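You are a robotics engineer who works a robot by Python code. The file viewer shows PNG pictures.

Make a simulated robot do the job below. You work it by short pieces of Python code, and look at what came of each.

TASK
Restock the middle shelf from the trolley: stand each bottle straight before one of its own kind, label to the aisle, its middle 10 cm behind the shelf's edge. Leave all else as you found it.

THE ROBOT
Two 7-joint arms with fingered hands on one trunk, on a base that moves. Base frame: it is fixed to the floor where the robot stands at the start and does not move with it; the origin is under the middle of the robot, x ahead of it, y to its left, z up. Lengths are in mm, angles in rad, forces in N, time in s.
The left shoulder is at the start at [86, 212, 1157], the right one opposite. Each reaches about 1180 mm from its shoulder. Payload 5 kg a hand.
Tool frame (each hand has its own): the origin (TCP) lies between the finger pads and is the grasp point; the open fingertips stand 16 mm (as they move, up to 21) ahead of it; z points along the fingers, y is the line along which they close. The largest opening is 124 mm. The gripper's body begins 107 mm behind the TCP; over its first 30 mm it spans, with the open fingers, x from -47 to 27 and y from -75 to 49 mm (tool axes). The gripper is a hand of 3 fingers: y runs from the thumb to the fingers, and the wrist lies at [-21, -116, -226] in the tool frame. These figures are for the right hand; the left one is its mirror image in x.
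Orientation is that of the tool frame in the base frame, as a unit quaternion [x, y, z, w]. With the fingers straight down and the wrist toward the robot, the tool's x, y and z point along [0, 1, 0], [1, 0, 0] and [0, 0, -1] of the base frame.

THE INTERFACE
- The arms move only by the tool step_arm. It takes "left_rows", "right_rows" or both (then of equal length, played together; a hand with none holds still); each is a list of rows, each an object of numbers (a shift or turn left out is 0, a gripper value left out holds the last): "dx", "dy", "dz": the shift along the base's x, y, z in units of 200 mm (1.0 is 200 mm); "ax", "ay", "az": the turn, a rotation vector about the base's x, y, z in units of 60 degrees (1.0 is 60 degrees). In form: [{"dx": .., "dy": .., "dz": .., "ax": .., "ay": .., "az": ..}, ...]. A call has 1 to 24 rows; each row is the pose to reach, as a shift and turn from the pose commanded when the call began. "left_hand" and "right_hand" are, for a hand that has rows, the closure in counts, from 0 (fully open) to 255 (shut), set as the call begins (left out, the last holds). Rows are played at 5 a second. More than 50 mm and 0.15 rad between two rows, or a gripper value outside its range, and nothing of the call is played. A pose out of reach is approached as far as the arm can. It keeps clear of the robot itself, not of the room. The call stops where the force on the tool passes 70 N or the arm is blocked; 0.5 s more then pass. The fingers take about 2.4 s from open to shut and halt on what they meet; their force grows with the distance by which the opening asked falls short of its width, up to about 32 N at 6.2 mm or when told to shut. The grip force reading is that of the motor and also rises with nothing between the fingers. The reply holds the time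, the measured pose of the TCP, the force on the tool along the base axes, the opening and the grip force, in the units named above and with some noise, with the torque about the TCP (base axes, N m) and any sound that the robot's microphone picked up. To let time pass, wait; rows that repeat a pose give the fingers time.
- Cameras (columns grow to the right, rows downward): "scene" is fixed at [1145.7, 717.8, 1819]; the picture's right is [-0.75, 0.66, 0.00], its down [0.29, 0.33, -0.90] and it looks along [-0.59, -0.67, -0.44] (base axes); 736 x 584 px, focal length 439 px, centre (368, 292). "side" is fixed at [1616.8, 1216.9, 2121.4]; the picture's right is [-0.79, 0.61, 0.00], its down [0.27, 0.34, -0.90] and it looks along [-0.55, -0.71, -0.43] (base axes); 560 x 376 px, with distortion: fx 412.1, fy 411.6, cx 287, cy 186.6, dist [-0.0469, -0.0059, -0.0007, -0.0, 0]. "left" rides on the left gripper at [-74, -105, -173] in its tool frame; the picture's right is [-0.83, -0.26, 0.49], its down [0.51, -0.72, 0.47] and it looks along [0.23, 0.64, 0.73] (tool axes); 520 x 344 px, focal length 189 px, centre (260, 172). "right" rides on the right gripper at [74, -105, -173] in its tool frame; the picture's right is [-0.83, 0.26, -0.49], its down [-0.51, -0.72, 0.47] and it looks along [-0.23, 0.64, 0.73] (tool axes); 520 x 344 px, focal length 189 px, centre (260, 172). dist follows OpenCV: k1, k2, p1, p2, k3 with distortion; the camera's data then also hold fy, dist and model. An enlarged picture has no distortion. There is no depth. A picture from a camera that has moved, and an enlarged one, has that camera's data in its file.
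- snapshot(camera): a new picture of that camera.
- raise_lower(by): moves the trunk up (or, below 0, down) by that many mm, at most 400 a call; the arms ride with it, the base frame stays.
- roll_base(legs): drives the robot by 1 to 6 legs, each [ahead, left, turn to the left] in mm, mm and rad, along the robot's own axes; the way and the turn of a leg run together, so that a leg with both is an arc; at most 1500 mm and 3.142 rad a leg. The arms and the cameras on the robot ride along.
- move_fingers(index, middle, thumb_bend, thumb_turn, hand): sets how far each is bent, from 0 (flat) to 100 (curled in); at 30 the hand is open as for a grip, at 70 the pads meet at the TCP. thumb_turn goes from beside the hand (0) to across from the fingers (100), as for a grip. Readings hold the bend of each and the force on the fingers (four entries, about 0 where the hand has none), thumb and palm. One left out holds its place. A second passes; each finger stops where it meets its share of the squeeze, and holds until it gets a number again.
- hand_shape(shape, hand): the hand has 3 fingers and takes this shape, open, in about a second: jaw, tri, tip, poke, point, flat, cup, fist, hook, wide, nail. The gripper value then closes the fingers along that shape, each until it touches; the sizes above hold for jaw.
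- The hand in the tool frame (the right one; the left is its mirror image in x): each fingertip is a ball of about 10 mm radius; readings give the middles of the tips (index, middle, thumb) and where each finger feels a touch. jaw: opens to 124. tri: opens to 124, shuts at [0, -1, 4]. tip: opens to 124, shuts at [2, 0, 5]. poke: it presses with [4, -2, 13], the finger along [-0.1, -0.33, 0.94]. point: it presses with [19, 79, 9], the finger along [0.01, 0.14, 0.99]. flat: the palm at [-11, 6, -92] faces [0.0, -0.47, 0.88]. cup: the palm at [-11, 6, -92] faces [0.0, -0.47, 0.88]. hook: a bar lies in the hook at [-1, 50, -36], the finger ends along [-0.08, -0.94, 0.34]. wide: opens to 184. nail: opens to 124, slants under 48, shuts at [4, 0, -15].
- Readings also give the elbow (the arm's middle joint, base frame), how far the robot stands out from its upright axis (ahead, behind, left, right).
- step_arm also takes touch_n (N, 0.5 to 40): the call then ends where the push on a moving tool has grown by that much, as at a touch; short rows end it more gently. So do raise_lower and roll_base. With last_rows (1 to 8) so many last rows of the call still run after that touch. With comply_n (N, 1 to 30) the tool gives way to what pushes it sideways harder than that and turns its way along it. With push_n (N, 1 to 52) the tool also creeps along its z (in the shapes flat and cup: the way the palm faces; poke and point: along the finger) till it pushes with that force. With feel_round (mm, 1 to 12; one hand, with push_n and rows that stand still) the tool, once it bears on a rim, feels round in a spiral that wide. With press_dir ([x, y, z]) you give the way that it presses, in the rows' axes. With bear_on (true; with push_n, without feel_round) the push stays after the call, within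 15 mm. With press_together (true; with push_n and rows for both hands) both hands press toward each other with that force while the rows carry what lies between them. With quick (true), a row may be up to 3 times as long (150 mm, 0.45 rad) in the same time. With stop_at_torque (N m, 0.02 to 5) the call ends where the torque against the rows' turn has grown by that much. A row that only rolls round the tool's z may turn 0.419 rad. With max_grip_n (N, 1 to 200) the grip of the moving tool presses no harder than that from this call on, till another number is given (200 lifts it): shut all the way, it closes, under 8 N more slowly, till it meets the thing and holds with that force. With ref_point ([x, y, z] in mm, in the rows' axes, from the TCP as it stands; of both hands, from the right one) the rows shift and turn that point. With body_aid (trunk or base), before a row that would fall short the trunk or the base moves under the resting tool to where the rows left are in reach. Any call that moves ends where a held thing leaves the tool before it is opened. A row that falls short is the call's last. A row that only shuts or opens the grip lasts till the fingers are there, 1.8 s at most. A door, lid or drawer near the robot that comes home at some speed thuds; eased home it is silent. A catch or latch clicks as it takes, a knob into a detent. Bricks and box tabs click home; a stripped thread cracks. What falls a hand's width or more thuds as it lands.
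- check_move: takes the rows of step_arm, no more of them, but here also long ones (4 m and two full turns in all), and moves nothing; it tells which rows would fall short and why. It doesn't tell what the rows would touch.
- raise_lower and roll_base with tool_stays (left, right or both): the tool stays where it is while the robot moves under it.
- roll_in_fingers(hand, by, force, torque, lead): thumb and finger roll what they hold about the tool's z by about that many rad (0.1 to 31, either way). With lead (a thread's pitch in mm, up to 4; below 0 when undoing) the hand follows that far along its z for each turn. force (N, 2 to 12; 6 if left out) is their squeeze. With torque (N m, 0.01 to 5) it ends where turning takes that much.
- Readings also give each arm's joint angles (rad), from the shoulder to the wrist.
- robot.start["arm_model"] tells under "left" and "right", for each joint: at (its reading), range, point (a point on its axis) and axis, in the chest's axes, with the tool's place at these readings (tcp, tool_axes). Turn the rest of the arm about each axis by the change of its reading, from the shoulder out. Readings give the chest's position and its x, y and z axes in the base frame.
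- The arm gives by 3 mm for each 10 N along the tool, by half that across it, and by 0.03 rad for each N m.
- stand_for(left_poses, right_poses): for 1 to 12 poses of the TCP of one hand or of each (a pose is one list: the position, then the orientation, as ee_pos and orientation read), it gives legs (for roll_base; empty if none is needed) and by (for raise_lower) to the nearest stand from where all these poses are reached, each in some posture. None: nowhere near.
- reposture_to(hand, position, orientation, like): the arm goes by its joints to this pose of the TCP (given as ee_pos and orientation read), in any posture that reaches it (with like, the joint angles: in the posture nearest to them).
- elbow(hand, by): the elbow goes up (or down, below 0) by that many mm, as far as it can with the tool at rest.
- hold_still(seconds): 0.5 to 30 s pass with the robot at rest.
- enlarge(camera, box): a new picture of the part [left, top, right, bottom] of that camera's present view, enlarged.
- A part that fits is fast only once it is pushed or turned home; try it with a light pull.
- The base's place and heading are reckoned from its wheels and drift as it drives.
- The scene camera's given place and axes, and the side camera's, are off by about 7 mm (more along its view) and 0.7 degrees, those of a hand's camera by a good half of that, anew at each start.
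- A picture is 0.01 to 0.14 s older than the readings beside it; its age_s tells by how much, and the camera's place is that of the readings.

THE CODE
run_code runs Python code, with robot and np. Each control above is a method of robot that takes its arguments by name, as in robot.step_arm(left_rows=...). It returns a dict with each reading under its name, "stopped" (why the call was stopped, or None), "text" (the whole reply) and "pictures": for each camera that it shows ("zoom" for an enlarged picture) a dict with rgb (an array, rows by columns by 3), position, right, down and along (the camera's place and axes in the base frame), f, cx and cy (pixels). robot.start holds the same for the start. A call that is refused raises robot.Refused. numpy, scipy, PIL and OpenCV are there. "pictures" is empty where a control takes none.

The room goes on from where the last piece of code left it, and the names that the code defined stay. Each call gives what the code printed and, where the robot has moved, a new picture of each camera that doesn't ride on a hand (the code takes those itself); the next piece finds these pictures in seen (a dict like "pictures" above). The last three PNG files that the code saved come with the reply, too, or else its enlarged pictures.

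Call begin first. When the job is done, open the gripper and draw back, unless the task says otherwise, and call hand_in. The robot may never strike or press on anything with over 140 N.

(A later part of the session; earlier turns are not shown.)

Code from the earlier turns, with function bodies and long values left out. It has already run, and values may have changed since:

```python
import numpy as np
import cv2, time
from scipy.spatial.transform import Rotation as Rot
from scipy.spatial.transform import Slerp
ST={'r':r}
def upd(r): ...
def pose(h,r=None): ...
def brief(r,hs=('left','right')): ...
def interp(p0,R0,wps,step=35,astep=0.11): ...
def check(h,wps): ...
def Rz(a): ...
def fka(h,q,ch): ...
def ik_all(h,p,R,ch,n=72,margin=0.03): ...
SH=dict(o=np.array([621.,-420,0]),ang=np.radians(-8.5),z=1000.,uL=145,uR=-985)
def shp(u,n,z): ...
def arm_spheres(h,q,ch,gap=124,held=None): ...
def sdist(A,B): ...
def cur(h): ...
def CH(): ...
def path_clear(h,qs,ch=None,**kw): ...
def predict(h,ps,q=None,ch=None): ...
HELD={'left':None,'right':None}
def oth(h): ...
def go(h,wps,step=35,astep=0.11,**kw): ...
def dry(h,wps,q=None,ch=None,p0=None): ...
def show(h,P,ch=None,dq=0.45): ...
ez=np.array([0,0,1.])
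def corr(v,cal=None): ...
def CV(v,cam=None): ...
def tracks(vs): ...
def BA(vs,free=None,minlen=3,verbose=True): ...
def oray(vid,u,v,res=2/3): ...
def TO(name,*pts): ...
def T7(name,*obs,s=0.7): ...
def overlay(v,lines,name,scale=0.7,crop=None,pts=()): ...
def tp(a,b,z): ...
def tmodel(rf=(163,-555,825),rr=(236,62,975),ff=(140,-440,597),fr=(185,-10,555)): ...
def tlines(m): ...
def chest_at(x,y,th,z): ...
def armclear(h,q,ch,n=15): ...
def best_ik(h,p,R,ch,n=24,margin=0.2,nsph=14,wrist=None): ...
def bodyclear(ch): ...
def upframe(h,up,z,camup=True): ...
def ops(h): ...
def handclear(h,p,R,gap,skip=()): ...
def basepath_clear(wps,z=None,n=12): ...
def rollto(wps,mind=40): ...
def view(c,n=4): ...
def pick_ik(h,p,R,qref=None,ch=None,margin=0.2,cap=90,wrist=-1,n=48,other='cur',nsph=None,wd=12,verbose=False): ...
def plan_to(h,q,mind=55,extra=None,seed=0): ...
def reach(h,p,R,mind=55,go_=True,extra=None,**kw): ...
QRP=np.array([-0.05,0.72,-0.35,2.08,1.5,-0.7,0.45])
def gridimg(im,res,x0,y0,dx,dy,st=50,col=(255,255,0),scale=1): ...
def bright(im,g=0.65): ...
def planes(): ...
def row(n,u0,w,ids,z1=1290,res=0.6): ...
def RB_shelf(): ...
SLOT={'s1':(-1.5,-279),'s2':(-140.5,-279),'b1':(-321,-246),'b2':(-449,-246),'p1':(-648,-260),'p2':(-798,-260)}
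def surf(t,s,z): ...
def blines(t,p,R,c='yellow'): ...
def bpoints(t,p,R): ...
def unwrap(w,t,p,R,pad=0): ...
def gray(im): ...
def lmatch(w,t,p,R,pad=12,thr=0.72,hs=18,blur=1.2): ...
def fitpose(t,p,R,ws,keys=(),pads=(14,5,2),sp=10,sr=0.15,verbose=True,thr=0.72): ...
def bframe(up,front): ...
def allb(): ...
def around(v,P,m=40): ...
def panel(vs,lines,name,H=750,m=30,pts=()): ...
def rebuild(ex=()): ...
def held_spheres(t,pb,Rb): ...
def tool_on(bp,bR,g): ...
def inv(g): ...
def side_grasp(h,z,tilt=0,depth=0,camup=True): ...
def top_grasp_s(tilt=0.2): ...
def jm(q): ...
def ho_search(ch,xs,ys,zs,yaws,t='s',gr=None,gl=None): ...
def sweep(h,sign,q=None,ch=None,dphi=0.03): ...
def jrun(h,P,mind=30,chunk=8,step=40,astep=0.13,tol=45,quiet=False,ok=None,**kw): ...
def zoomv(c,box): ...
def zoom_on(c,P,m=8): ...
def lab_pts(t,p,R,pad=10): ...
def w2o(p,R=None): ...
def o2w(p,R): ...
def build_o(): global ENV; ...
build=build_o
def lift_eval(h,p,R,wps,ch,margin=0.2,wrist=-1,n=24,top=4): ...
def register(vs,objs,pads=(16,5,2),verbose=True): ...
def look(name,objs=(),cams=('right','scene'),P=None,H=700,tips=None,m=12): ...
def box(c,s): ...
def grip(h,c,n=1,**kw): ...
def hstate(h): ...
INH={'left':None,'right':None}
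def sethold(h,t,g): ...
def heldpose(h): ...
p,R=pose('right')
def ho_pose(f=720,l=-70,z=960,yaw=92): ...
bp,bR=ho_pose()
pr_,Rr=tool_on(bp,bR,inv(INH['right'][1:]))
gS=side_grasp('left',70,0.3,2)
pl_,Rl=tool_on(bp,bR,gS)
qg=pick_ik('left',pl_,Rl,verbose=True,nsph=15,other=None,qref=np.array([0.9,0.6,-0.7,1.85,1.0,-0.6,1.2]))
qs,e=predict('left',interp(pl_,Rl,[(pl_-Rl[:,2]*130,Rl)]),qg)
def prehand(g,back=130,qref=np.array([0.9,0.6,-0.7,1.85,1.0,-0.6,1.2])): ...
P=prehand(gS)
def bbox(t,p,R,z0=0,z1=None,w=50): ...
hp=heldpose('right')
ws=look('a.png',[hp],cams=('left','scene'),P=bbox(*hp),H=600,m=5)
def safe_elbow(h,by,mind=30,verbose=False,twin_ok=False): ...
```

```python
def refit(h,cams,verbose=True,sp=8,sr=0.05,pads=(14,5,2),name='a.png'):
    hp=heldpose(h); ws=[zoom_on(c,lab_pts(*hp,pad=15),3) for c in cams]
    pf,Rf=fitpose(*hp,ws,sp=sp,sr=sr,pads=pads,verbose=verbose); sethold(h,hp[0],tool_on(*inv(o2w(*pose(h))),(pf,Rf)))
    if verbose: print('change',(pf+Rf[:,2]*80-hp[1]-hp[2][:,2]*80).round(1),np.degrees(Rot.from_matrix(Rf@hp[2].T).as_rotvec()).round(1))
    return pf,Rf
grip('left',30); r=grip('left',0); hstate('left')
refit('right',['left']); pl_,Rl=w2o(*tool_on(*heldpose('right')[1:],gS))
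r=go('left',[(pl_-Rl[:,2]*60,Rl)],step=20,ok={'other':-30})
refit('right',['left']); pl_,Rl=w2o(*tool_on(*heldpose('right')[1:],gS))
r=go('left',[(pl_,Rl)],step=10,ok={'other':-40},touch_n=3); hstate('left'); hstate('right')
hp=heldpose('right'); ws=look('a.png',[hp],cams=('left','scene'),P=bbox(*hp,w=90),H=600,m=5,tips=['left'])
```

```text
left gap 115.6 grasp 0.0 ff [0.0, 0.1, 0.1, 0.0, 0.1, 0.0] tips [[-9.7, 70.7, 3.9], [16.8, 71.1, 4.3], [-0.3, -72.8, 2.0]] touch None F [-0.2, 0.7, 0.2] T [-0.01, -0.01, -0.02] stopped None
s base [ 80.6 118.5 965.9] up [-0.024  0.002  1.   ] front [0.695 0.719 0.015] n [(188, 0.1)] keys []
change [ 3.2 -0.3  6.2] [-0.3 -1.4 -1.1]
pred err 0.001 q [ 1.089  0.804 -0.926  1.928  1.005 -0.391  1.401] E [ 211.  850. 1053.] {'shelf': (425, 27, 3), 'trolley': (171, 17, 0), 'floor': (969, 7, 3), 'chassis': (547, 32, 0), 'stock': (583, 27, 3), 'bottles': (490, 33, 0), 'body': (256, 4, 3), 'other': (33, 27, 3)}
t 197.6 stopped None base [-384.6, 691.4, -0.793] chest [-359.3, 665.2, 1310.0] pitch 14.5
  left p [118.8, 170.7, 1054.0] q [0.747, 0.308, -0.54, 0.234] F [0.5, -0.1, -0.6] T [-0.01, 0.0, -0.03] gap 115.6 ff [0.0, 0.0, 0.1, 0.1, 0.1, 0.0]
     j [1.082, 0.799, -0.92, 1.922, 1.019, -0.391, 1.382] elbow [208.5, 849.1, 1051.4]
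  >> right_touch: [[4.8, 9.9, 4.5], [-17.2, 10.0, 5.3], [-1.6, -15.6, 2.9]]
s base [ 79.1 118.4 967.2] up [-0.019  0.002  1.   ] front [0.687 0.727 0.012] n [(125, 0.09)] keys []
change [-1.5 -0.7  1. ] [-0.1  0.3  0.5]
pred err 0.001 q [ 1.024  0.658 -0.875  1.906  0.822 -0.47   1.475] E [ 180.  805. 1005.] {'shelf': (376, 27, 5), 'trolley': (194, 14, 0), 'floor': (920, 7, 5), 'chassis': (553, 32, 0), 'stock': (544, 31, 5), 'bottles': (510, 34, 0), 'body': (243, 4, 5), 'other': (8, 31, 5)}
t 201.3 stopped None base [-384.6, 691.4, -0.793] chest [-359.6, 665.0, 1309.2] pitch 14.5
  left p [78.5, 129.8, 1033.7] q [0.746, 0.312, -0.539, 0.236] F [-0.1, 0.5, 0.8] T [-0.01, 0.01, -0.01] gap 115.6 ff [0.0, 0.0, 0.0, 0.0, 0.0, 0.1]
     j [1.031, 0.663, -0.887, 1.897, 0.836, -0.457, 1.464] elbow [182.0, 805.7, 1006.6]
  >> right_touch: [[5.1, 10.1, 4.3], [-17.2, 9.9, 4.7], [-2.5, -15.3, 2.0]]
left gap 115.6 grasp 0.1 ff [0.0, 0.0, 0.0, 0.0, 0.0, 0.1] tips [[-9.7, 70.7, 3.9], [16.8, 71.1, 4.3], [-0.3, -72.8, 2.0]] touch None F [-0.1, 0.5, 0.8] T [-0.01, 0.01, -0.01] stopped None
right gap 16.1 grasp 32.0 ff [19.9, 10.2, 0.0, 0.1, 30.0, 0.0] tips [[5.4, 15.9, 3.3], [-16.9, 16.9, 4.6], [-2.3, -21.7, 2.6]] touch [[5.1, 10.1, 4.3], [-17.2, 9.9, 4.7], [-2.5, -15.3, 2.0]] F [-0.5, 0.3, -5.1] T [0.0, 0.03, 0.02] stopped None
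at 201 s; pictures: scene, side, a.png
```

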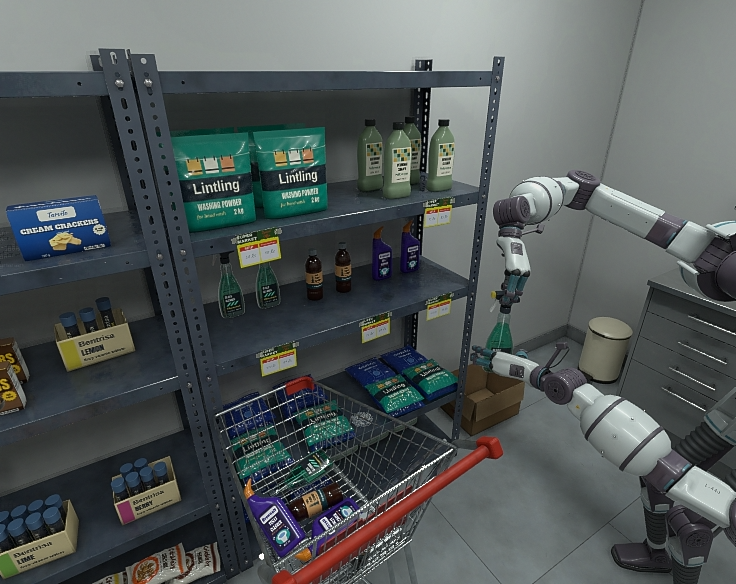

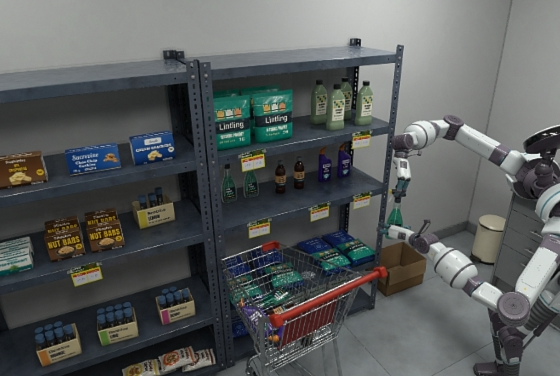

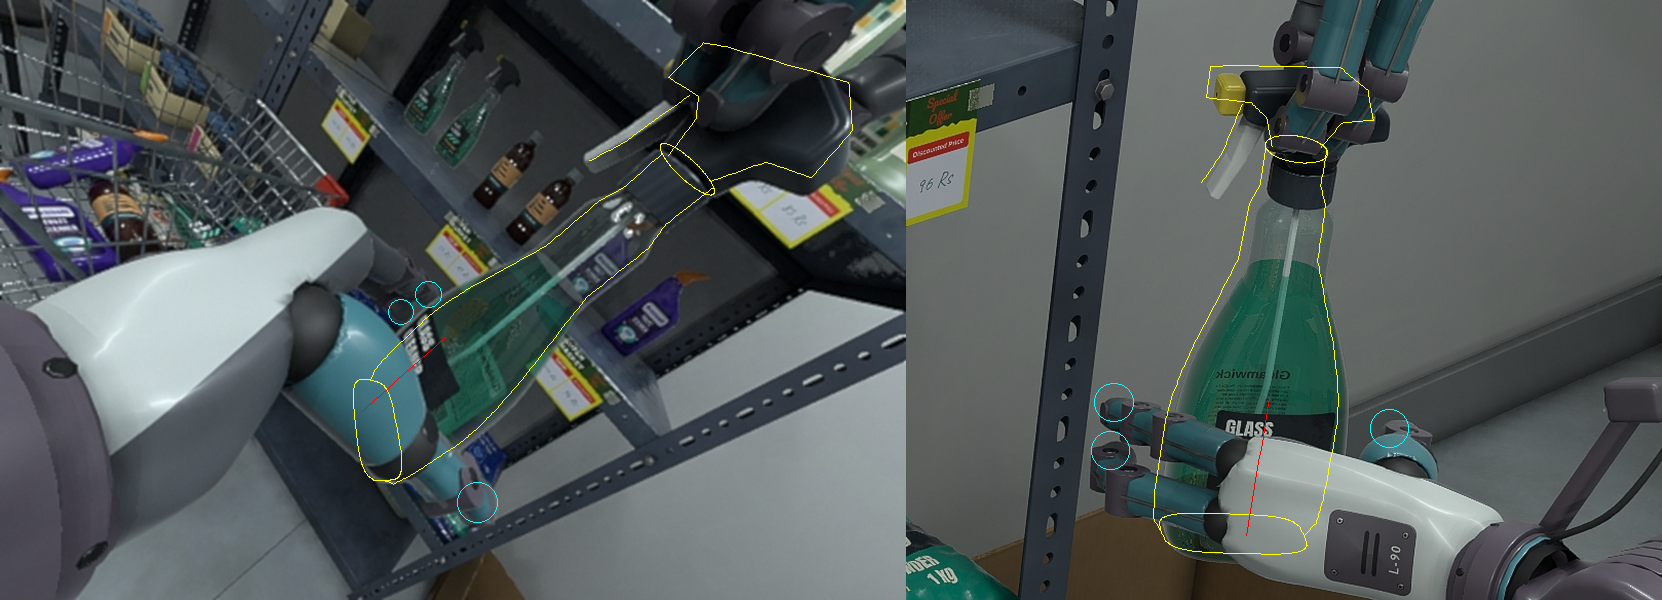

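```python
r=grip('left',255,n=4); hstate('left'); hstate('right')
r=upd(robot.hold_still(seconds=0.6)); hstate('left'); hstate('right')
hp=heldpose('right'); ws=look('a.png',[hp],cams=('left','scene'),P=bbox(*hp,w=90),H=600,m=5,tips=['left'])
```

```text
left gap 79.2 grasp 32.1 ff [21.1, 10.4, 0.0, 0.0, 31.7, 0.1] tips [[-7.9, 49.1, 5.3], [15.9, 51.1, 5.6], [-0.9, -50.5, 3.1]] touch [[-7.5, 43.4, 4.7], [15.7, 44.4, 5.5], [0.3, -43.4, 4.0]] F [1.0, 1.3, -0.1] T [-0.05, 0.0, -0.06] stopped None
right gap 15.9 grasp 32.4 ff [18.4, 10.6, 0.0, 0.1, 28.9, 0.0] tips [[8.6, 17.1, 4.6], [-16.9, 16.9, 4.6], [-0.2, -22.8, 3.0]] touch [[8.6, 9.6, 4.7], [-17.4, 11.0, 4.9], [0.3, -15.1, 3.0]] F [-0.3, 0.0, -5.8] T [0.01, 0.01, 0.07] stopped None
left gap 78.0 grasp 32.2 ff [21.2, 10.5, 0.0, 0.0, 31.8, 0.0] tips [[-7.9, 49.1, 5.3], [15.9, 51.1, 5.6], [-0.9, -50.5, 3.1]] touch [[-7.8, 43.1, 5.3], [16.2, 44.8, 5.2], [1.3, -42.6, 4.1]] F [0.3, 0.3, 0.3] T [-0.03, 0.0, -0.03] stopped None
right gap 16.0 grasp 32.3 ff [17.8, 10.6, 0.0, 0.0, 28.6, 0.0] tips [[8.6, 17.1, 4.6], [-15.6, 17.6, 4.9], [-0.2, -22.8, 3.0]] touch [[8.7, 10.3, 5.7], [-16.1, 9.8, 4.6], [-0.2, -15.0, 3.9]] F [0.7, 0.6, -5.4] T [0.0, -0.04, 0.05] stopped None
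at 206 s; pictures: scene, side, a.png
```

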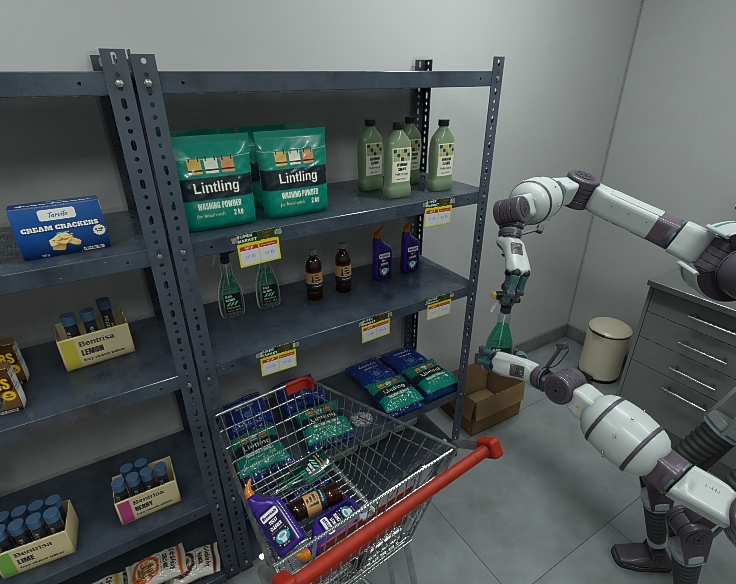

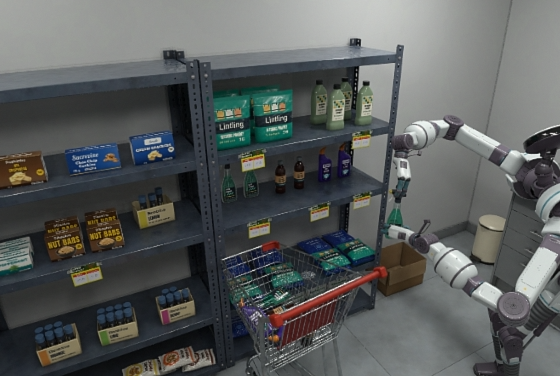

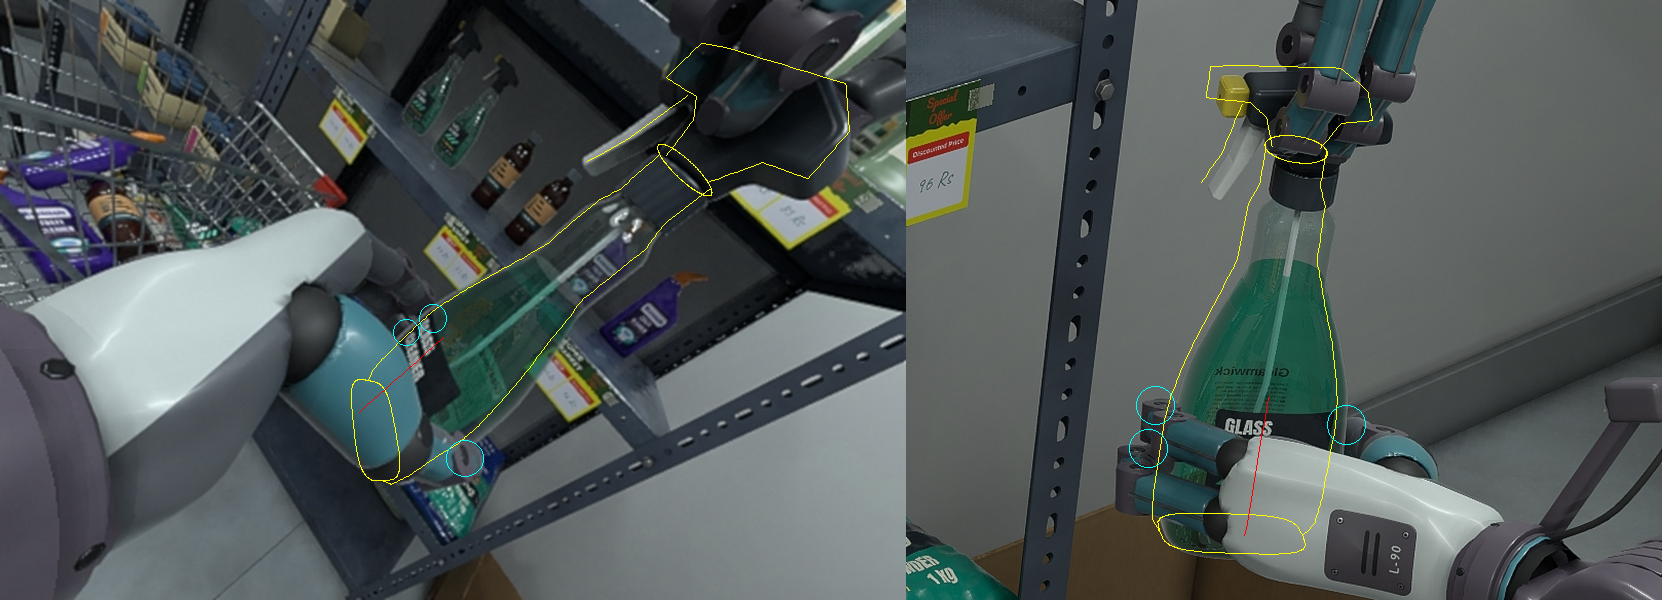

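```python
hp=heldpose('right'); sethold('left','s',tool_on(*inv(o2w(*pose('left'))),hp[1:]))
r=grip('right',205,n=3); r=upd(robot.hold_still(seconds=1.0)); hstate('left'); hstate('right')
assert r['left_force'][2]<-3.5 and r['left_finger_gap']>72
r=grip('right',120,n=2); HELD['right']=None; INH['right']=None
p,R=pose('right'); r=go('right',[(p+[0,0,50],R),(p+Rz(-0.79)@[0,-120,90],R)],step=20,ok={'other':-25}); hstate('left')
hp=heldpose('left'); ws=look('a.png',[hp],cams=('left','scene'),P=bbox(*hp,w=90),H=600,m=5,tips=['left'])
```

```text
left gap 75.4 grasp 32.3 ff [21.0, 9.6, 0.1, 0.1, 31.0, 0.1] tips [[-7.9, 49.1, 5.3], [15.9, 51.1, 5.6], [0.4, -50.7, 2.7]] touch [[-8.1, 43.2, 5.0], [16.6, 44.6, 4.3], [0.8, -42.5, 3.1]] F [-0.6, -0.2, -0.1] T [-0.01, -0.01, 0.02] stopped None
right gap 24.2 grasp 0.1 ff [0.0, 0.0, 0.1, 0.0, 0.2, 0.1] tips [[9.0, 20.7, 4.3], [-15.7, 22.5, 4.7], [0.0, -24.0, 4.1]] touch None F [0.6, 0.0, 0.3] T [0.0, 0.0, 0.01] stopped None
Traceback (most recent call last):
  File "code65", line 4, in <module>
    assert r['left_force'][2]<-3.5 and r['left_finger_gap']>72
           ^^^^^^^^^^^^^^^^^^^^^^^^^^^^^^^^^^^^^^^^^^^^^^^^^^^
AssertionError
at 209 s; pictures: scene, side
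```

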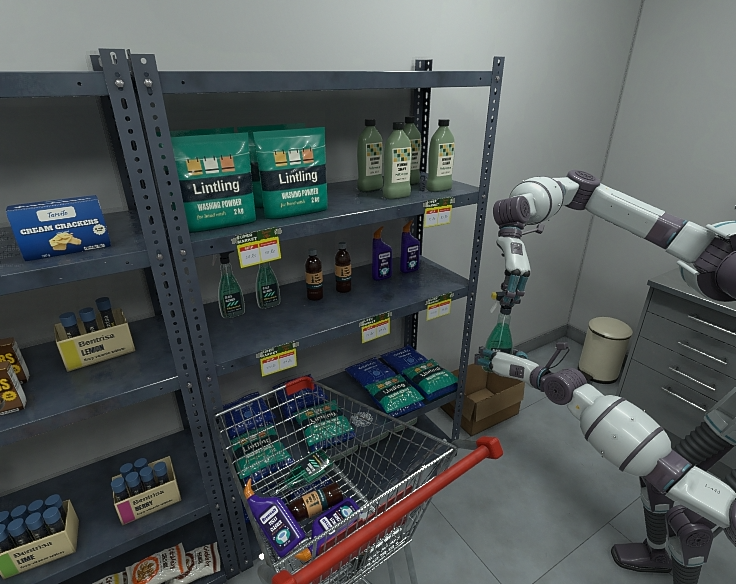

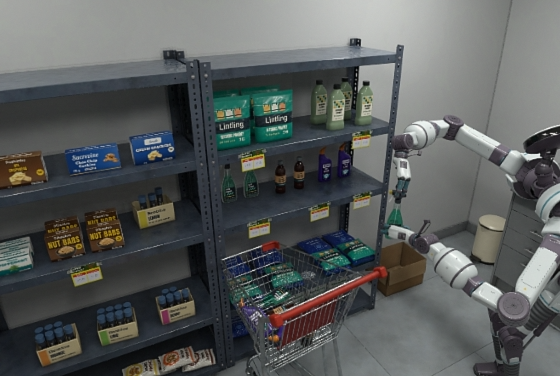

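```python
print(r['text'])
r=upd(robot.hold_still(seconds=1.0)); hstate('left'); hstate('right')
hp=heldpose('left'); ws=look('a.png',[hp],cams=('left','scene'),P=bbox(*hp,w=90),H=600,m=5,tips=['left','right'])
```

```text
time: 208.8
left_ee_pos: [80.6, 130.8, 1033.1]
left_orientation: [0.746, 0.312, -0.54, 0.236]
left_force: [-0.6, -0.2, -0.1]
left_mean force: [0.21, 0.37, 0.17]
left_ft_torque: [-0.01, -0.01, 0.02]
left_finger_gap: 75.4
left_grasp_force: 32.3
left_shape: jaw
left_bend: [45.0, 43.0, 48.0, 100.0]
left_finger forces: [21.0, 9.6, 0.1, 0.1, 31.0, 0.1]
left_fingertips: [[-7.9, 49.1, 5.3], [15.9, 51.1, 5.6], [0.4, -50.7, 2.7]]
left_touch: [[-8.1, 43.2, 5.0], [16.6, 44.6, 4.3], [0.8, -42.5, 3.1]]
left_joint angles: [1.03, 0.661, -0.887, 1.897, 0.834, -0.456, 1.464]
left_elbow: [182.1, 806.3, 1006.1]
right_ee_pos: [79.3, 129.2, 1222.4]
right_orientation: [0.367, 0.927, -0.025, 0.069]
right_force: [0.6, 0.0, 0.3]
right_mean force: [0.14, -0.28, 0.19]
right_ft_torque: [0.0, 0.0, 0.01]
right_finger_gap: 24.2
right_grasp_force: 0.1
right_shape: jaw
right_bend: [62.0, 61.0, 62.0, 100.0]
right_finger forces: [0.0, 0.0, 0.1, 0.0, 0.2, 0.1]
right_fingertips: [[9.0, 20.7, 4.3], [-15.7, 22.5, 4.7], [0.0, -24.0, 4.1]]
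right_joint angles: [2.323, 0.721, -1.813, 1.642, 2.236, -1.011, -0.88]
right_elbow: [-452.4, 46.2, 1440.8]
trunk travel left (down, up): [-491.0, 73.0]
robot x, y, heading: [-384.6, 691.4, -0.793]
stands out: [813.0, 260.0, 577.0, 590.0]
chest position: [-359.5, 665.2, 1309.2]
chest axes: [[0.6563, -0.6653, -0.3559], [0.712, 0.7022, 0.0], [0.2499, -0.2534, 0.9345]]
stops so far: 2, the hardest at 79 N
left gap 75.4 grasp 32.0 ff [21.1, 9.7, 0.1, 0.0, 31.0, 0.0] tips [[-7.9, 49.1, 5.3], [15.9, 51.1, 5.6], [0.4, -50.7, 2.7]] touch [[-6.8, 42.9, 5.4], [17.6, 43.9, 4.9], [1.6, -42.7, 3.8]] F [0.4, 0.4, -0.5] T [-0.03, -0.01, 0.04] stopped None
right gap 24.2 grasp 0.1 ff [0.0, 0.0, 0.2, 0.1, 0.2, 0.0] tips [[9.0, 20.7, 4.3], [-15.7, 22.5, 4.7], [0.0, -24.0, 4.1]] touch None F [-0.4, -0.7, 0.0] T [-0.01, -0.02, 0.01] stopped None
at 210 s; pictures: scene, side, a.png
```

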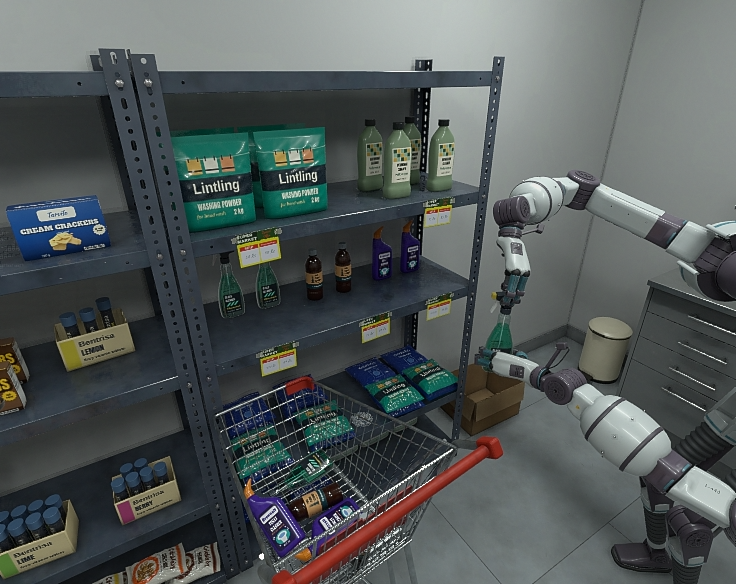

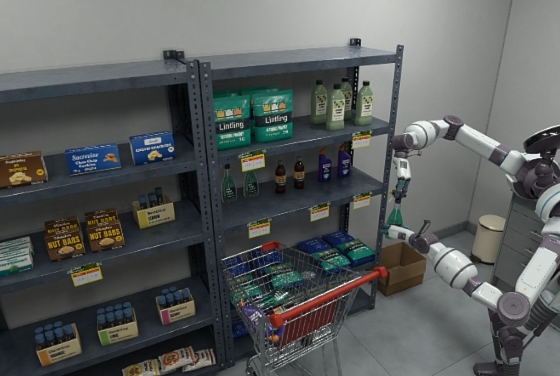

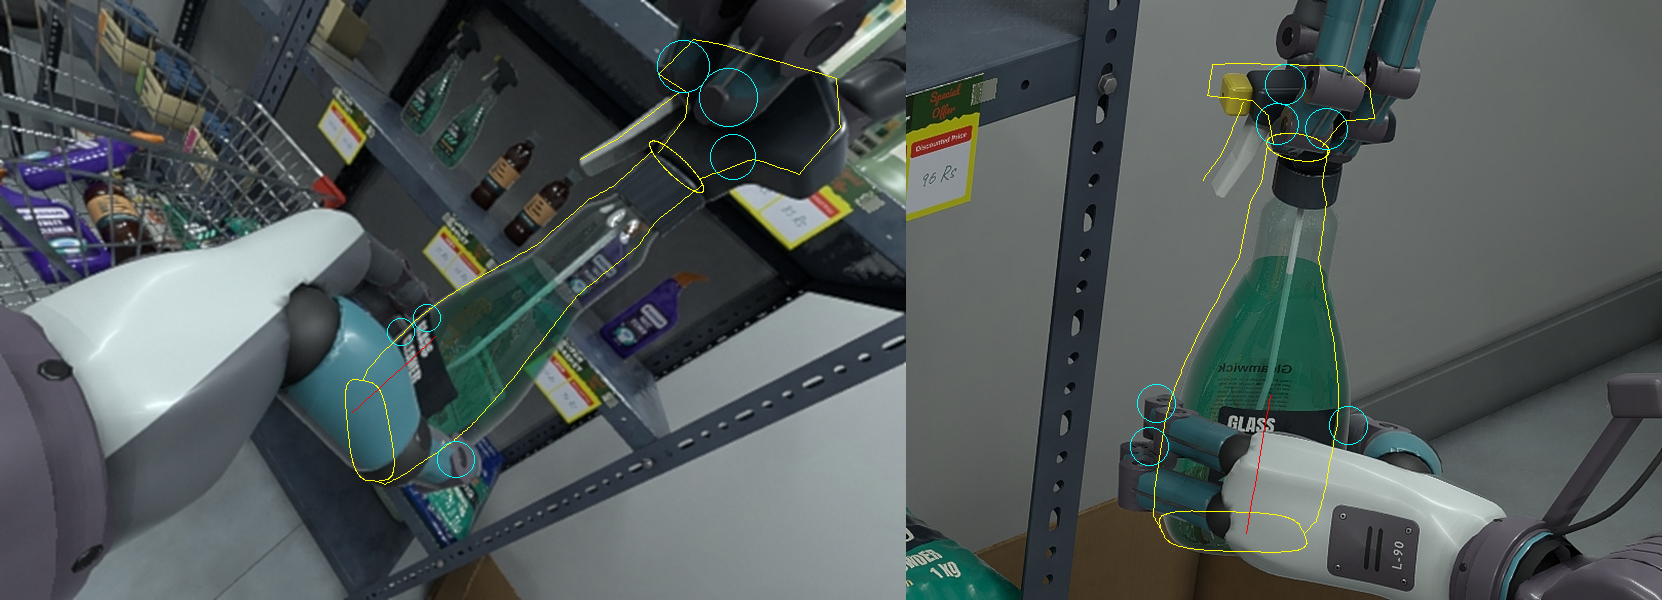

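```python
r=grip('right',120,n=2); HELD['right']=None; INH['right']=None
r=upd(robot.hold_still(seconds=1.0)); hstate('left'); hstate('right')
p,R=pose('right'); r=go('right',[(p+[0,0,45],R)],step=12,ok={'other':-25},quiet=True); hstate('left')
p,R=pose('left'); r=go('left',[(p+[0,0,-10],R)],step=5,ok={'other':-25},quiet=True); r=upd(robot.hold_still(seconds=0.6)); hstate('left')
hp=heldpose('left'); ws=look('a.png',[hp],cams=('left','scene'),P=bbox(*hp,w=90),H=600,m=5,tips=['left'])
```

```text
left gap 75.4 grasp 32.2 ff [21.1, 9.9, 0.0, 0.1, 31.0, 0.0] tips [[-7.9, 49.1, 5.3], [15.9, 51.1, 5.6], [0.4, -50.7, 2.7]] touch [[-6.6, 43.2, 5.1], [17.6, 44.2, 4.4], [0.7, -42.4, 3.8]] F [0.2, 0.4, -1.2] T [0.01, 0.02, 0.04] stopped None
right gap 64.9 grasp 0.1 ff [0.0, 0.0, 0.0, 0.1, 0.0, 0.0] tips [[9.2, 42.6, 5.1], [-17.0, 42.0, 5.5], [0.3, -43.7, 4.1]] touch None F [-0.3, 0.4, 0.1] T [0.0, -0.02, 0.0] stopped None
left gap 75.3 grasp 31.8 ff [21.1, 9.8, 0.0, 0.0, 31.0, 0.0] tips [[-7.9, 49.1, 5.3], [15.9, 51.1, 5.6], [0.4, -50.7, 2.7]] touch [[-6.6, 42.9, 4.8], [17.2, 44.4, 5.1], [1.6, -42.4, 3.7]] F [-0.2, -0.5, -5.9] T [0.02, -0.06, 0.01] stopped None
left gap 75.3 grasp 32.3 ff [21.2, 9.8, 0.0, 0.0, 31.0, 0.1] tips [[-7.9, 49.1, 5.3], [15.9, 51.1, 5.6], [0.4, -50.7, 2.7]] touch [[-7.1, 42.8, 5.3], [16.7, 44.2, 4.6], [0.8, -42.9, 3.7]] F [0.0, 1.5, -5.9] T [0.03, -0.06, 0.0] stopped None
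at 215 s; pictures: scene, side, a.png
```

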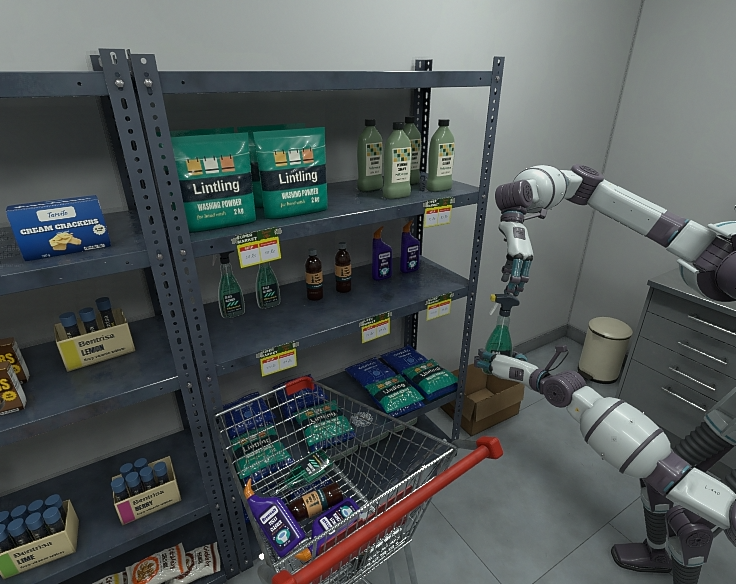

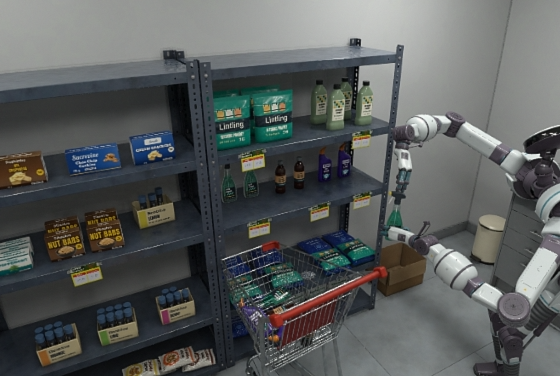

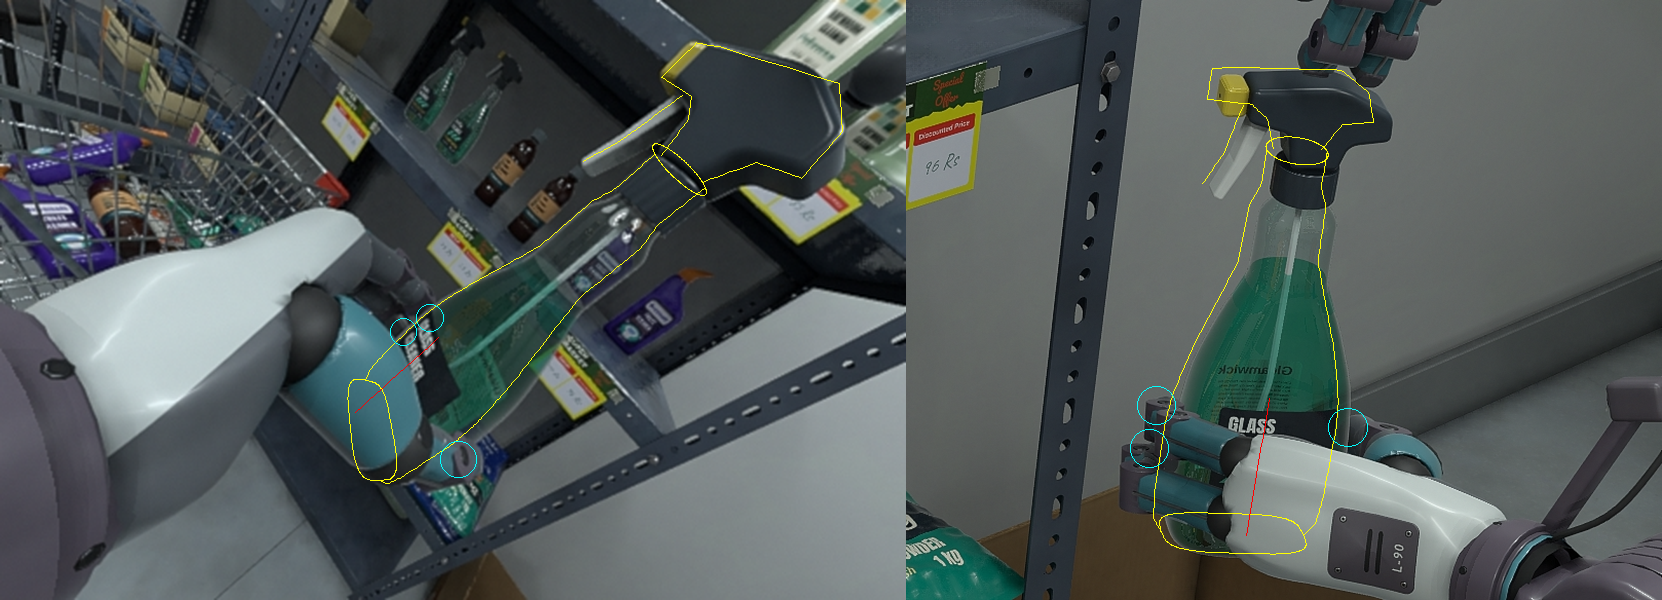

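```python
p,R=pose('right'); r=go('right',[(p+[0,0,30],R),(p+Rz(-0.79)@[-30,-200,30],R)],step=25,ok={'other':5})
def place_pose(slot,n=-100,dz=0,h='left',g=None):
    g=g or inv(INH[h][1:]); return tool_on(shp(SLOT[slot][0],n,SH['z']+dz),RB_shelf(),g)
def eval_place(slot,stands,h='left',g=None,wrist=-1):
    for st in stands:
        ch=chest_at(*st); p,R=place_pose(slot,h=h,g=g); p2,_=place_pose(slot,110,15,h=h,g=g)
        b=lift_eval(h,p,R,[(p2,R)],ch,n=48,top=30,wrist=wrist)
        print(slot,st,round(bodyclear(ch)),round(b[0]),b[1] and round(b[1],2),b[2],b[3],'' if b[2] is None else fka(h,b[2],ch)['E'].round())
eval_place('s1',[(x,y,th,1311) for x in (30,110) for y in (300,380) for th in (-0.79,-1.05,-1.3)])
P=plan_to('right',QRP,mind=80); show('right',P)
```

```text
pred err 0.001 q [ 2.425  1.    -1.781  1.596  2.325 -1.311 -1.08 ] E [-589.   51. 1430.] {'shelf': (129, 12, 10), 'trolley': (408, 31, 0), 'floor': (1252, 0, 10), 'chassis': (796, 31, 0), 'stock': (177, 14, 10), 'bottles': (719, 31, 0), 'body': (264, 4, 0), 'other': (40, 27, 0)}
t 219.9 stopped None base [-384.6, 691.4, -0.793] chest [-359.0, 665.2, 1309.4] pitch 14.5
  right p [-85.6, 8.9, 1299.9] q [0.367, 0.927, -0.025, 0.069] F [0.4, 0.1, 0.1] T [0.03, 0.0, -0.03] gap 64.9 ff [0.1, 0.1, 0.0, 0.0, 0.1, 0.0]
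     j [2.435, 1.002, -1.796, 1.602, 2.328, -1.306, -1.08] elbow [-591.8, 51.3, 1432.5]
  >> left_touch: [[-7.4, 42.2, 4.9], [17.6, 43.7, 4.4], [-0.7, -42.6, 4.3]]
s1 (30, 300, -0.79, 1311) 177 163 0.21 [ 2.097  0.132 -2.272  1.318  0.065 -0.737 -2.696] [ 2.235  0.529 -2.352  1.852 -0.131 -0.889 -2.66 ] [ 578.   98. 1359.]
s1 (30, 300, -1.05, 1311) 172 161 0.13 [ 2.141  0.476 -2.309  1.52   0.034 -0.854 -2.71 ] [ 2.3    0.886 -2.436  2.    -0.157 -0.958 -2.737] [ 625.   81. 1371.]
s1 (30, 300, -1.3, 1311) 167 -6 0.28 [ 0.913 -0.144  0.389  1.686 -0.036 -0.84   1.093] [ 0.653 -0.033  0.515  2.12   0.246 -1.092  1.039] [269.  23. 917.]
s1 (30, 380, -0.79, 1311) 204 165 0.17 [ 2.057 -0.062 -2.357  0.993  0.167 -0.578 -2.664] [ 2.239  0.343 -2.391  1.657 -0.062 -0.827 -2.571] [ 514.  115. 1338.]
s1 (30, 380, -1.05, 1311) 186 166 0.23 [ 2.063  0.344 -2.247  1.251  0.102 -0.735 -2.772] [ 2.216  0.756 -2.332  1.822 -0.08  -0.908 -2.757] [ 586.  108. 1341.]
s1 (30, 380, -1.3, 1311) 175 164 0.15 [ 2.122  0.694 -2.293  1.45   0.057 -0.835 -2.772] [ 2.299  1.131 -2.408  1.957 -0.115 -0.952 -2.851] [ 625.   93. 1353.]
s1 (110, 300, -0.79, 1311) 102 162 0.24 [ 2.103  0.083 -2.234  1.426  0.122 -0.881 -2.739] [ 2.233  0.457 -2.327  1.969 -0.061 -1.056 -2.687] [ 641.   81. 1364.]
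s1 (110, 300, -1.05, 1311) 93 160 0.17 [ 2.131  0.418 -2.262  1.614  0.09  -1.    -2.752] [ 2.269  0.803 -2.395  2.113 -0.096 -1.14  -2.756] [ 688.   58. 1370.]
s1 (110, 300, -1.3, 1311) 88 158 0.07 [ 2.184  0.75  -2.328  1.775  0.049 -1.088 -2.763] [ 2.355  1.189 -2.492  2.235 -0.149 -1.175 -2.869] [ 721.   38. 1372.]
s1 (110, 380, -0.79, 1311) 133 165 0.19 [ 2.083 -0.1   -2.318  1.122  0.224 -0.724 -2.708] [ 2.255  0.273 -2.371  1.772  0.017 -0.978 -2.596] [ 577.  104. 1351.]
s1 (110, 380, -1.05, 1311) 112 161 0.13 [ 2.128  0.244 -2.332  1.353  0.178 -0.865 -2.699] [ 2.293  0.609 -2.437  1.93  -0.013 -1.077 -2.649] [ 631.   79. 1371.]
s1 (110, 380, -1.3, 1311) 98 14 0.09 [ 1.443  0.725 -1.221  1.542 -0.07  -0.991  2.798] [ 1.293  1.146 -1.191  2.065 -0.084 -1.097  2.91 ] [ 701.  134. 1136.]
[ 2.23   0.932 -1.502  1.63   2.164 -1.222 -1.095] E [-544.   35. 1396.] W [-126.  -25. 1529.] p [  -6.   37. 1313.] 91
[ 2.025  0.862 -1.209  1.658  2.    -1.138 -1.111] E [-505.   25. 1345.] W [-102.    4. 1529.] p [  58.   60. 1340.] 91
[ 1.926  0.844 -1.094  1.673  1.936 -1.099 -1.098] E [-496.   24. 1315.] W [-101.    6. 1516.] p [  74.   62. 1340.] 91
[ 1.672  0.822 -0.84   1.715  1.795 -1.001 -1.037] E [-494.   28. 1235.] W [-115.   -7. 1462.] p [  89.   46. 1321.] 82
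[ 1.417  0.799 -0.587  1.757  1.655 -0.902 -0.976] E [-508.   46. 1156.] W [-149.  -28. 1404.] p [  81.    8. 1301.] 87
[ 1.152  0.787 -0.361  1.808  1.563 -0.821 -0.929] E [-542.   80. 1081.] W [-197.  -46. 1328.] p [  45.  -32. 1249.] 95
[ 0.843  0.782 -0.23   1.879  1.542 -0.77  -0.787] E [-599.  135. 1012.] W [-238.  -32. 1207.] p [   1.  -12. 1120.] 100
[ 0.535  0.777 -0.098  1.95   1.522 -0.719 -0.645] E [-668.  203.  970.] W [-298.   -0. 1104.] p [ -63.   19. 1007.] 103
[ 0.34   0.758 -0.182  1.994  1.514 -0.713 -0.28 ] E [-709.  257.  950.] W [-308.   74.  995.] p [-89. 143. 885.] 99
[ 0.145  0.739 -0.266  2.037  1.507 -0.706  0.085] E [-752.  314.  943.] W [-337.  165.  906.] p [-134.  277.  801.] 190
[-0.05  0.72 -0.35  2.08  1.5  -0.7   0.45] E [-797.  372.  952.] W [-380.  270.  842.] p [-188.  412.  755.] 198
at 220 s; pictures: scene, side
```

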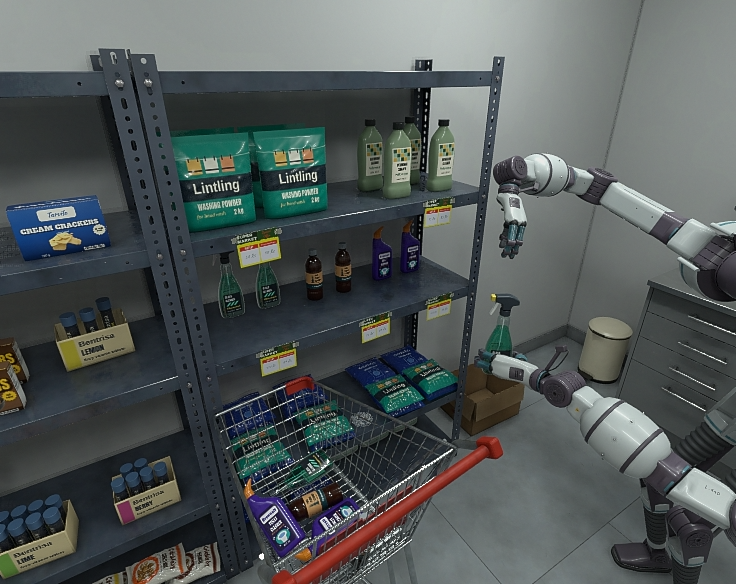

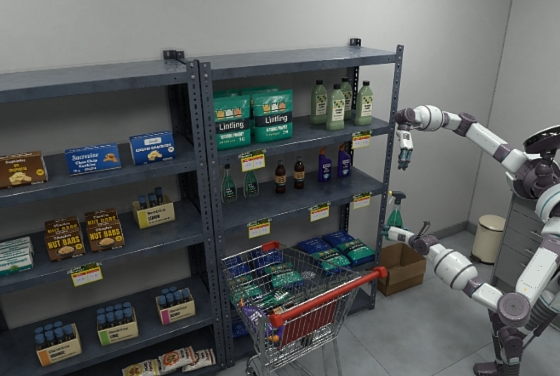

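```python
def lift_eval(h,p,R,wps,ch,margin=0.15,wrist=-1,n=24,top=4,filt=None,cap=100):
    c=[(armclear(h,q,ch,14),q) for q in ik_all(h,p,R,ch,n,margin) if q[1]<1.5 and q[5]*wrist>0.2 and (filt is None or filt(q))]; c.sort(key=lambda a:-min(a[0],cap)-200*min(jm(a[1]),0.45)); best=(-999,None,None,None); bs=-1e9
    for c0,q in c[:top]:
        qs,e=predict(h,interp(p,R,wps,50,0.15),q,ch)
        if e>0.01: continue
        m=min([c0]+[armclear(h,x,ch,14) for x in qs]); j=min(jm(x) for x in qs+[q]); s=min(m,cap)+200*min(j,0.45)
        if s>bs: bs=s; best=(m,j,q,qs[-1])
    return best
def eval_place(slot,stands,h='left',g=None,wrist=-1,filt=lambda q:q[6]>-1,k=10):
    out=[]
    for st in stands:
        ch=chest_at(*st); bc=bodyclear(ch)
        if bc<70: continue
        p,R=place_pose(slot,h=h,g=g); p2,_=place_pose(slot,100,15,h=h,g=g)
        b=lift_eval(h,p,R,[(p2,R)],ch,n=48,top=5,wrist=wrist,filt=filt)
        if b[2] is not None: out.append((min(b[0],100)+200*min(b[1],0.45),st,round(bc),round(b[0]),round(b[1],2),b[2],b[3],fka(h,b[2],ch)['E'].round()))
    out.sort(key=lambda a:-a[0])
    for a in out[:k]: print(slot,*a[1:])
t0=time.time()
eval_place('s1',[(x,y,th,z) for x in (-200,-100,0,100) for y in (150,250,350) for th in (-0.5,-0.8,-1.1,-1.4) for z in (1311,1375)],k=14); print(time.time()-t0)
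```

```text
s1 (-200, 250, -1.4, 1375) 248 101 0.46 [ 1.05   0.06   0.98   1.324  0.364 -0.834  0.411] [ 0.862  0.119  1.11   1.658  0.541 -1.149  0.424] [ 132.  -86. 1045.]
s1 (-200, 350, -1.4, 1311) 346 103 0.47 [ 1.328  0.071  0.969  1.149  0.196 -0.762  0.451] [ 1.149  0.097  1.064  1.578  0.352 -1.135  0.437] [ 149.  -52. 1051.]
s1 (-200, 250, -1.4, 1311) 247 83 0.48 [ 1.15   0.076  0.918  1.438  0.297 -0.939  0.539] [ 0.976  0.159  1.07   1.748  0.496 -1.25   0.53 ] [ 142. -103.  985.]
s1 (-200, 150, -1.4, 1375) 149 72 0.59 [ 0.739  0.193  0.789  1.556  0.52  -0.877  0.707] [ 0.495  0.273  1.007  1.787  0.786 -1.072  0.682] [170. -62. 967.]
s1 (-200, 150, -1.1, 1375) 140 71 0.49 [ 0.852  0.089  0.426  1.393  0.486 -0.767  0.765] [ 0.616  0.232  0.585  1.687  0.732 -0.969  0.746] [188. -20. 991.]
s1 (-100, 350, -1.4, 1375) 297 82 0.38 [ 1.037 -0.019  0.772  1.268  0.197 -0.653  0.66 ] [ 0.792  0.011  0.859  1.716  0.4   -0.97   0.646] [ 191.    5. 1043.]
s1 (-200, 350, -1.1, 1375) 337 64 0.56 [ 1.239  0.163  0.056  0.656  0.485 -0.335  0.937] [ 0.85   0.324  0.172  1.311  0.57  -0.656  1.017] [ 263.   83. 1132.]
s1 (-200, 150, -0.8, 1375) 91 58 0.49 [ 0.98   0.084 -0.101  1.16   0.536 -0.574  0.994] [ 0.744  0.332  0.005  1.526  0.769 -0.737  0.974] [ 240.   53. 1031.]
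s1 (-200, 150, -1.4, 1311) 148 56 0.58 [ 0.901  0.181  0.825  1.657  0.45  -1.025  0.732] [ 0.696  0.28   1.064  1.87   0.715 -1.25   0.704] [ 173. -104.  917.]
s1 (-100, 250, -1.4, 1375) 267 78 0.34 [ 0.905 -0.063  0.826  1.551  0.282 -0.825  0.617] [ 0.689  0.003  0.962  1.892  0.515 -1.102  0.615] [163. -52. 998.]
s1 (-200, 250, -1.1, 1311) 232 59 0.42 [ 1.14   0.015  0.438  1.248  0.32  -0.765  0.787] [ 0.92   0.137  0.559  1.631  0.532 -1.042  0.765] [196. -11. 986.]
s1 (-200, 150, -1.1, 1311) 134 55 0.44 [ 0.998  0.035  0.493  1.51   0.401 -0.922  0.772] [ 0.807  0.178  0.667  1.784  0.649 -1.154  0.747] [183. -62. 939.]
s1 (-200, 250, -1.1, 1375) 239 52 0.61 [ 0.983  0.205  0.135  1.109  0.444 -0.55   1.015] [ 0.672  0.39   0.265  1.527  0.664 -0.736  1.02 ] [ 248.   61. 1039.]
s1 (-100, 350, -1.4, 1311) 279 75 0.33 [ 1.197 -0.071  0.83   1.39   0.114 -0.79   0.642] [ 1.002 -0.028  0.925  1.811  0.317 -1.131  0.609] [ 174.  -34. 1001.]
11.1311194896698
at 220 s; pictures: none, as the robot has not moved
```

```python
r=jrun('right',P,chunk=6,mind=40); hstate('left')
```

```text
4/35 elbow 79->7 (True) dq 0.03
  7/35 elbow 66->6 (True) dq 0.01
  10/35 elbow 81->4 (True) dq 0.01
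  16/35 elbow 80->80 (False) dq 0.22
  18/35 elbow 108->108 (False) dq 0.29
  20/35 elbow 130->130 (False) dq 0.33
  22/35 elbow 145->14 (True) dq 0.03
  28/35 elbow 9->9 (None) dq 0.02
  32/35 elbow 2->2 (None) dq 0.02
  35/35 elbow 5->5 (None) dq 0.01
t 237.7 stopped None base [-384.6, 691.4, -0.793] chest [-359.6, 666.8, 1310.2] pitch 14.5
  right p [-186.9, 413.1, 753.4] q [0.746, 0.287, 0.431, -0.42] F [-0.9, 0.2, 0.6] T [-0.01, -0.02, -0.02] gap 65.0 ff [0.0, 0.0, 0.0, 0.0, 0.1, 0.0]
     j [-0.049, 0.709, -0.349, 2.075, 1.494, -0.707, 0.449] elbow [-793.7, 374.0, 948.7]
  >> left_touch: [[-8.2, 41.2, 4.8], [15.8, 44.4, 5.4], [1.5, -43.6, 4.1]]
left gap 76.8 grasp 31.9 ff [20.7, 9.9, 0.1, 0.0, 30.8, 0.0] tips [[-8.3, 47.9, 4.6], [15.9, 51.1, 5.6], [0.7, -51.5, 3.9]] touch [[-8.2, 41.2, 4.8], [15.8, 44.4, 5.4], [1.5, -43.6, 4.1]] F [0.1, -0.9, -5.9] T [0.05, -0.04, 0.0] stopped None
at 238 s; pictures: scene, side
```

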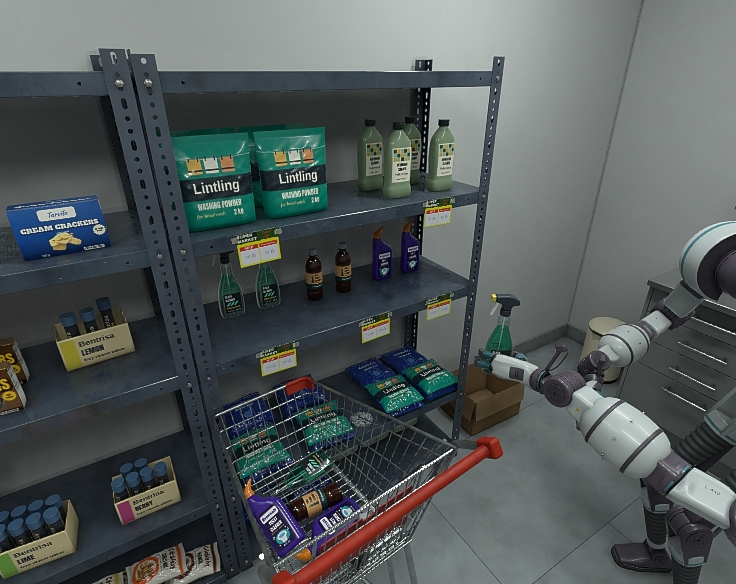

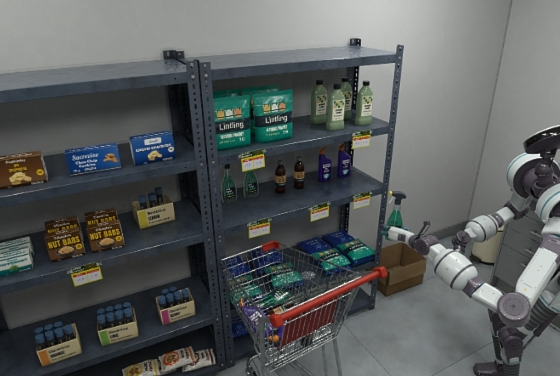

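```python
r=rollto([(-385,691,-1.4)]); build()
r=upd(robot.raise_lower(by=50)); brief(r); hstate('left')
def rel_target(p,R,st):
    # a room pose as it will stand to the robot at stand st, given in the present frame
    b=ST['r']['robot x, y, heading']; p,R=w2o(p,R); Q=Rz(b[2]-st[2]); return Q@(p-[st[0],st[1],0])+[b[0],b[1],0],Q@R
STS=(-180,320,-1.4)
pp,Rp=rel_target(*place_pose('s1',170,25),STS); print(pp)
p,R=pose('left'); mid=(np.array([80,-20,1100.]),Slerp([0,1],Rot.from_matrix([R,Rp]))(0.6).as_matrix())
q=dry('left',[mid,(pp,Rp)]); check('left',[mid,(pp,Rp)])
```

```text
{'left': (135, 'shelf', 28, [-385.0, 691.0, -1.4]), 'right': (445, 'shelf', 14, [-384.64, 691.36, -0.85]), 'body': (611, [-385.0, 691.0, -1.4])}
stand 9 [-383.1, 688.2, -1.394]
t 241.1 stopped None base [-383.2, 688.3, -1.394] chest [-383.0, 685.3, 1361.4] pitch 2.1
  left p [-320.1, -33.9, 1073.0] q [0.805, 0.077, -0.585, 0.066] F [-0.5, -0.1, -4.9] T [0.0, -0.13, 0.02] gap 76.5 ff [20.7, 10.0, 0.1, 0.0, 30.7, 0.1]
     j [0.749, 0.497, -0.654, 1.803, 0.99, -0.586, 1.122] elbow [72.3, 497.8, 1002.9]
  right p [-378.1, 349.3, 803.9] q [0.797, 0.054, 0.536, -0.273] F [0.5, -0.6, -0.1] T [0.01, 0.09, 0.0] gap 65.0 ff [0.1, 0.0, 0.0, 0.1, 0.1, 0.0]
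     j [-0.099, 0.744, -0.426, 2.023, 1.541, -0.668, 0.454] elbow [-909.3, 654.9, 1003.6]
  >> left_touch: [[-7.9, 42.2, 5.4], [15.7, 44.2, 5.5], [1.1, -42.2, 3.6]]
left gap 76.5 grasp 31.8 ff [20.7, 10.0, 0.1, 0.0, 30.7, 0.1] tips [[-8.3, 47.9, 4.6], [15.9, 51.1, 5.6], [0.7, -51.5, 3.9]] touch [[-7.9, 42.2, 5.4], [15.7, 44.2, 5.5], [1.1, -42.2, 3.6]] F [-0.5, -0.1, -4.9] T [0.0, -0.13, 0.02] stopped None
[ 447.107  136.426 1101.386]
err 0.000 q [ 0.116  0.834  0.425  1.679  0.635 -0.542  1.588] E [ 188.  764. 1045.] {'shelf': (141, 27, 0), 'trolley': (33, 16, 23), 'floor': (909, 7, 9), 'chassis': (471, 35, 23), 'stock': (246, 43, 0), 'bottles': (308, 35, 23), 'body': (225, 4, 0), 'other': (336, 36, 0)}
every row is in reach
left fingertips at the last pose, as now bent (base frame): [[494.0, 120.0, 1109.0], [498.0, 127.0, 1086.0], [397.0, 141.0, 1102.0]]
at 241 s; pictures: scene, side
```

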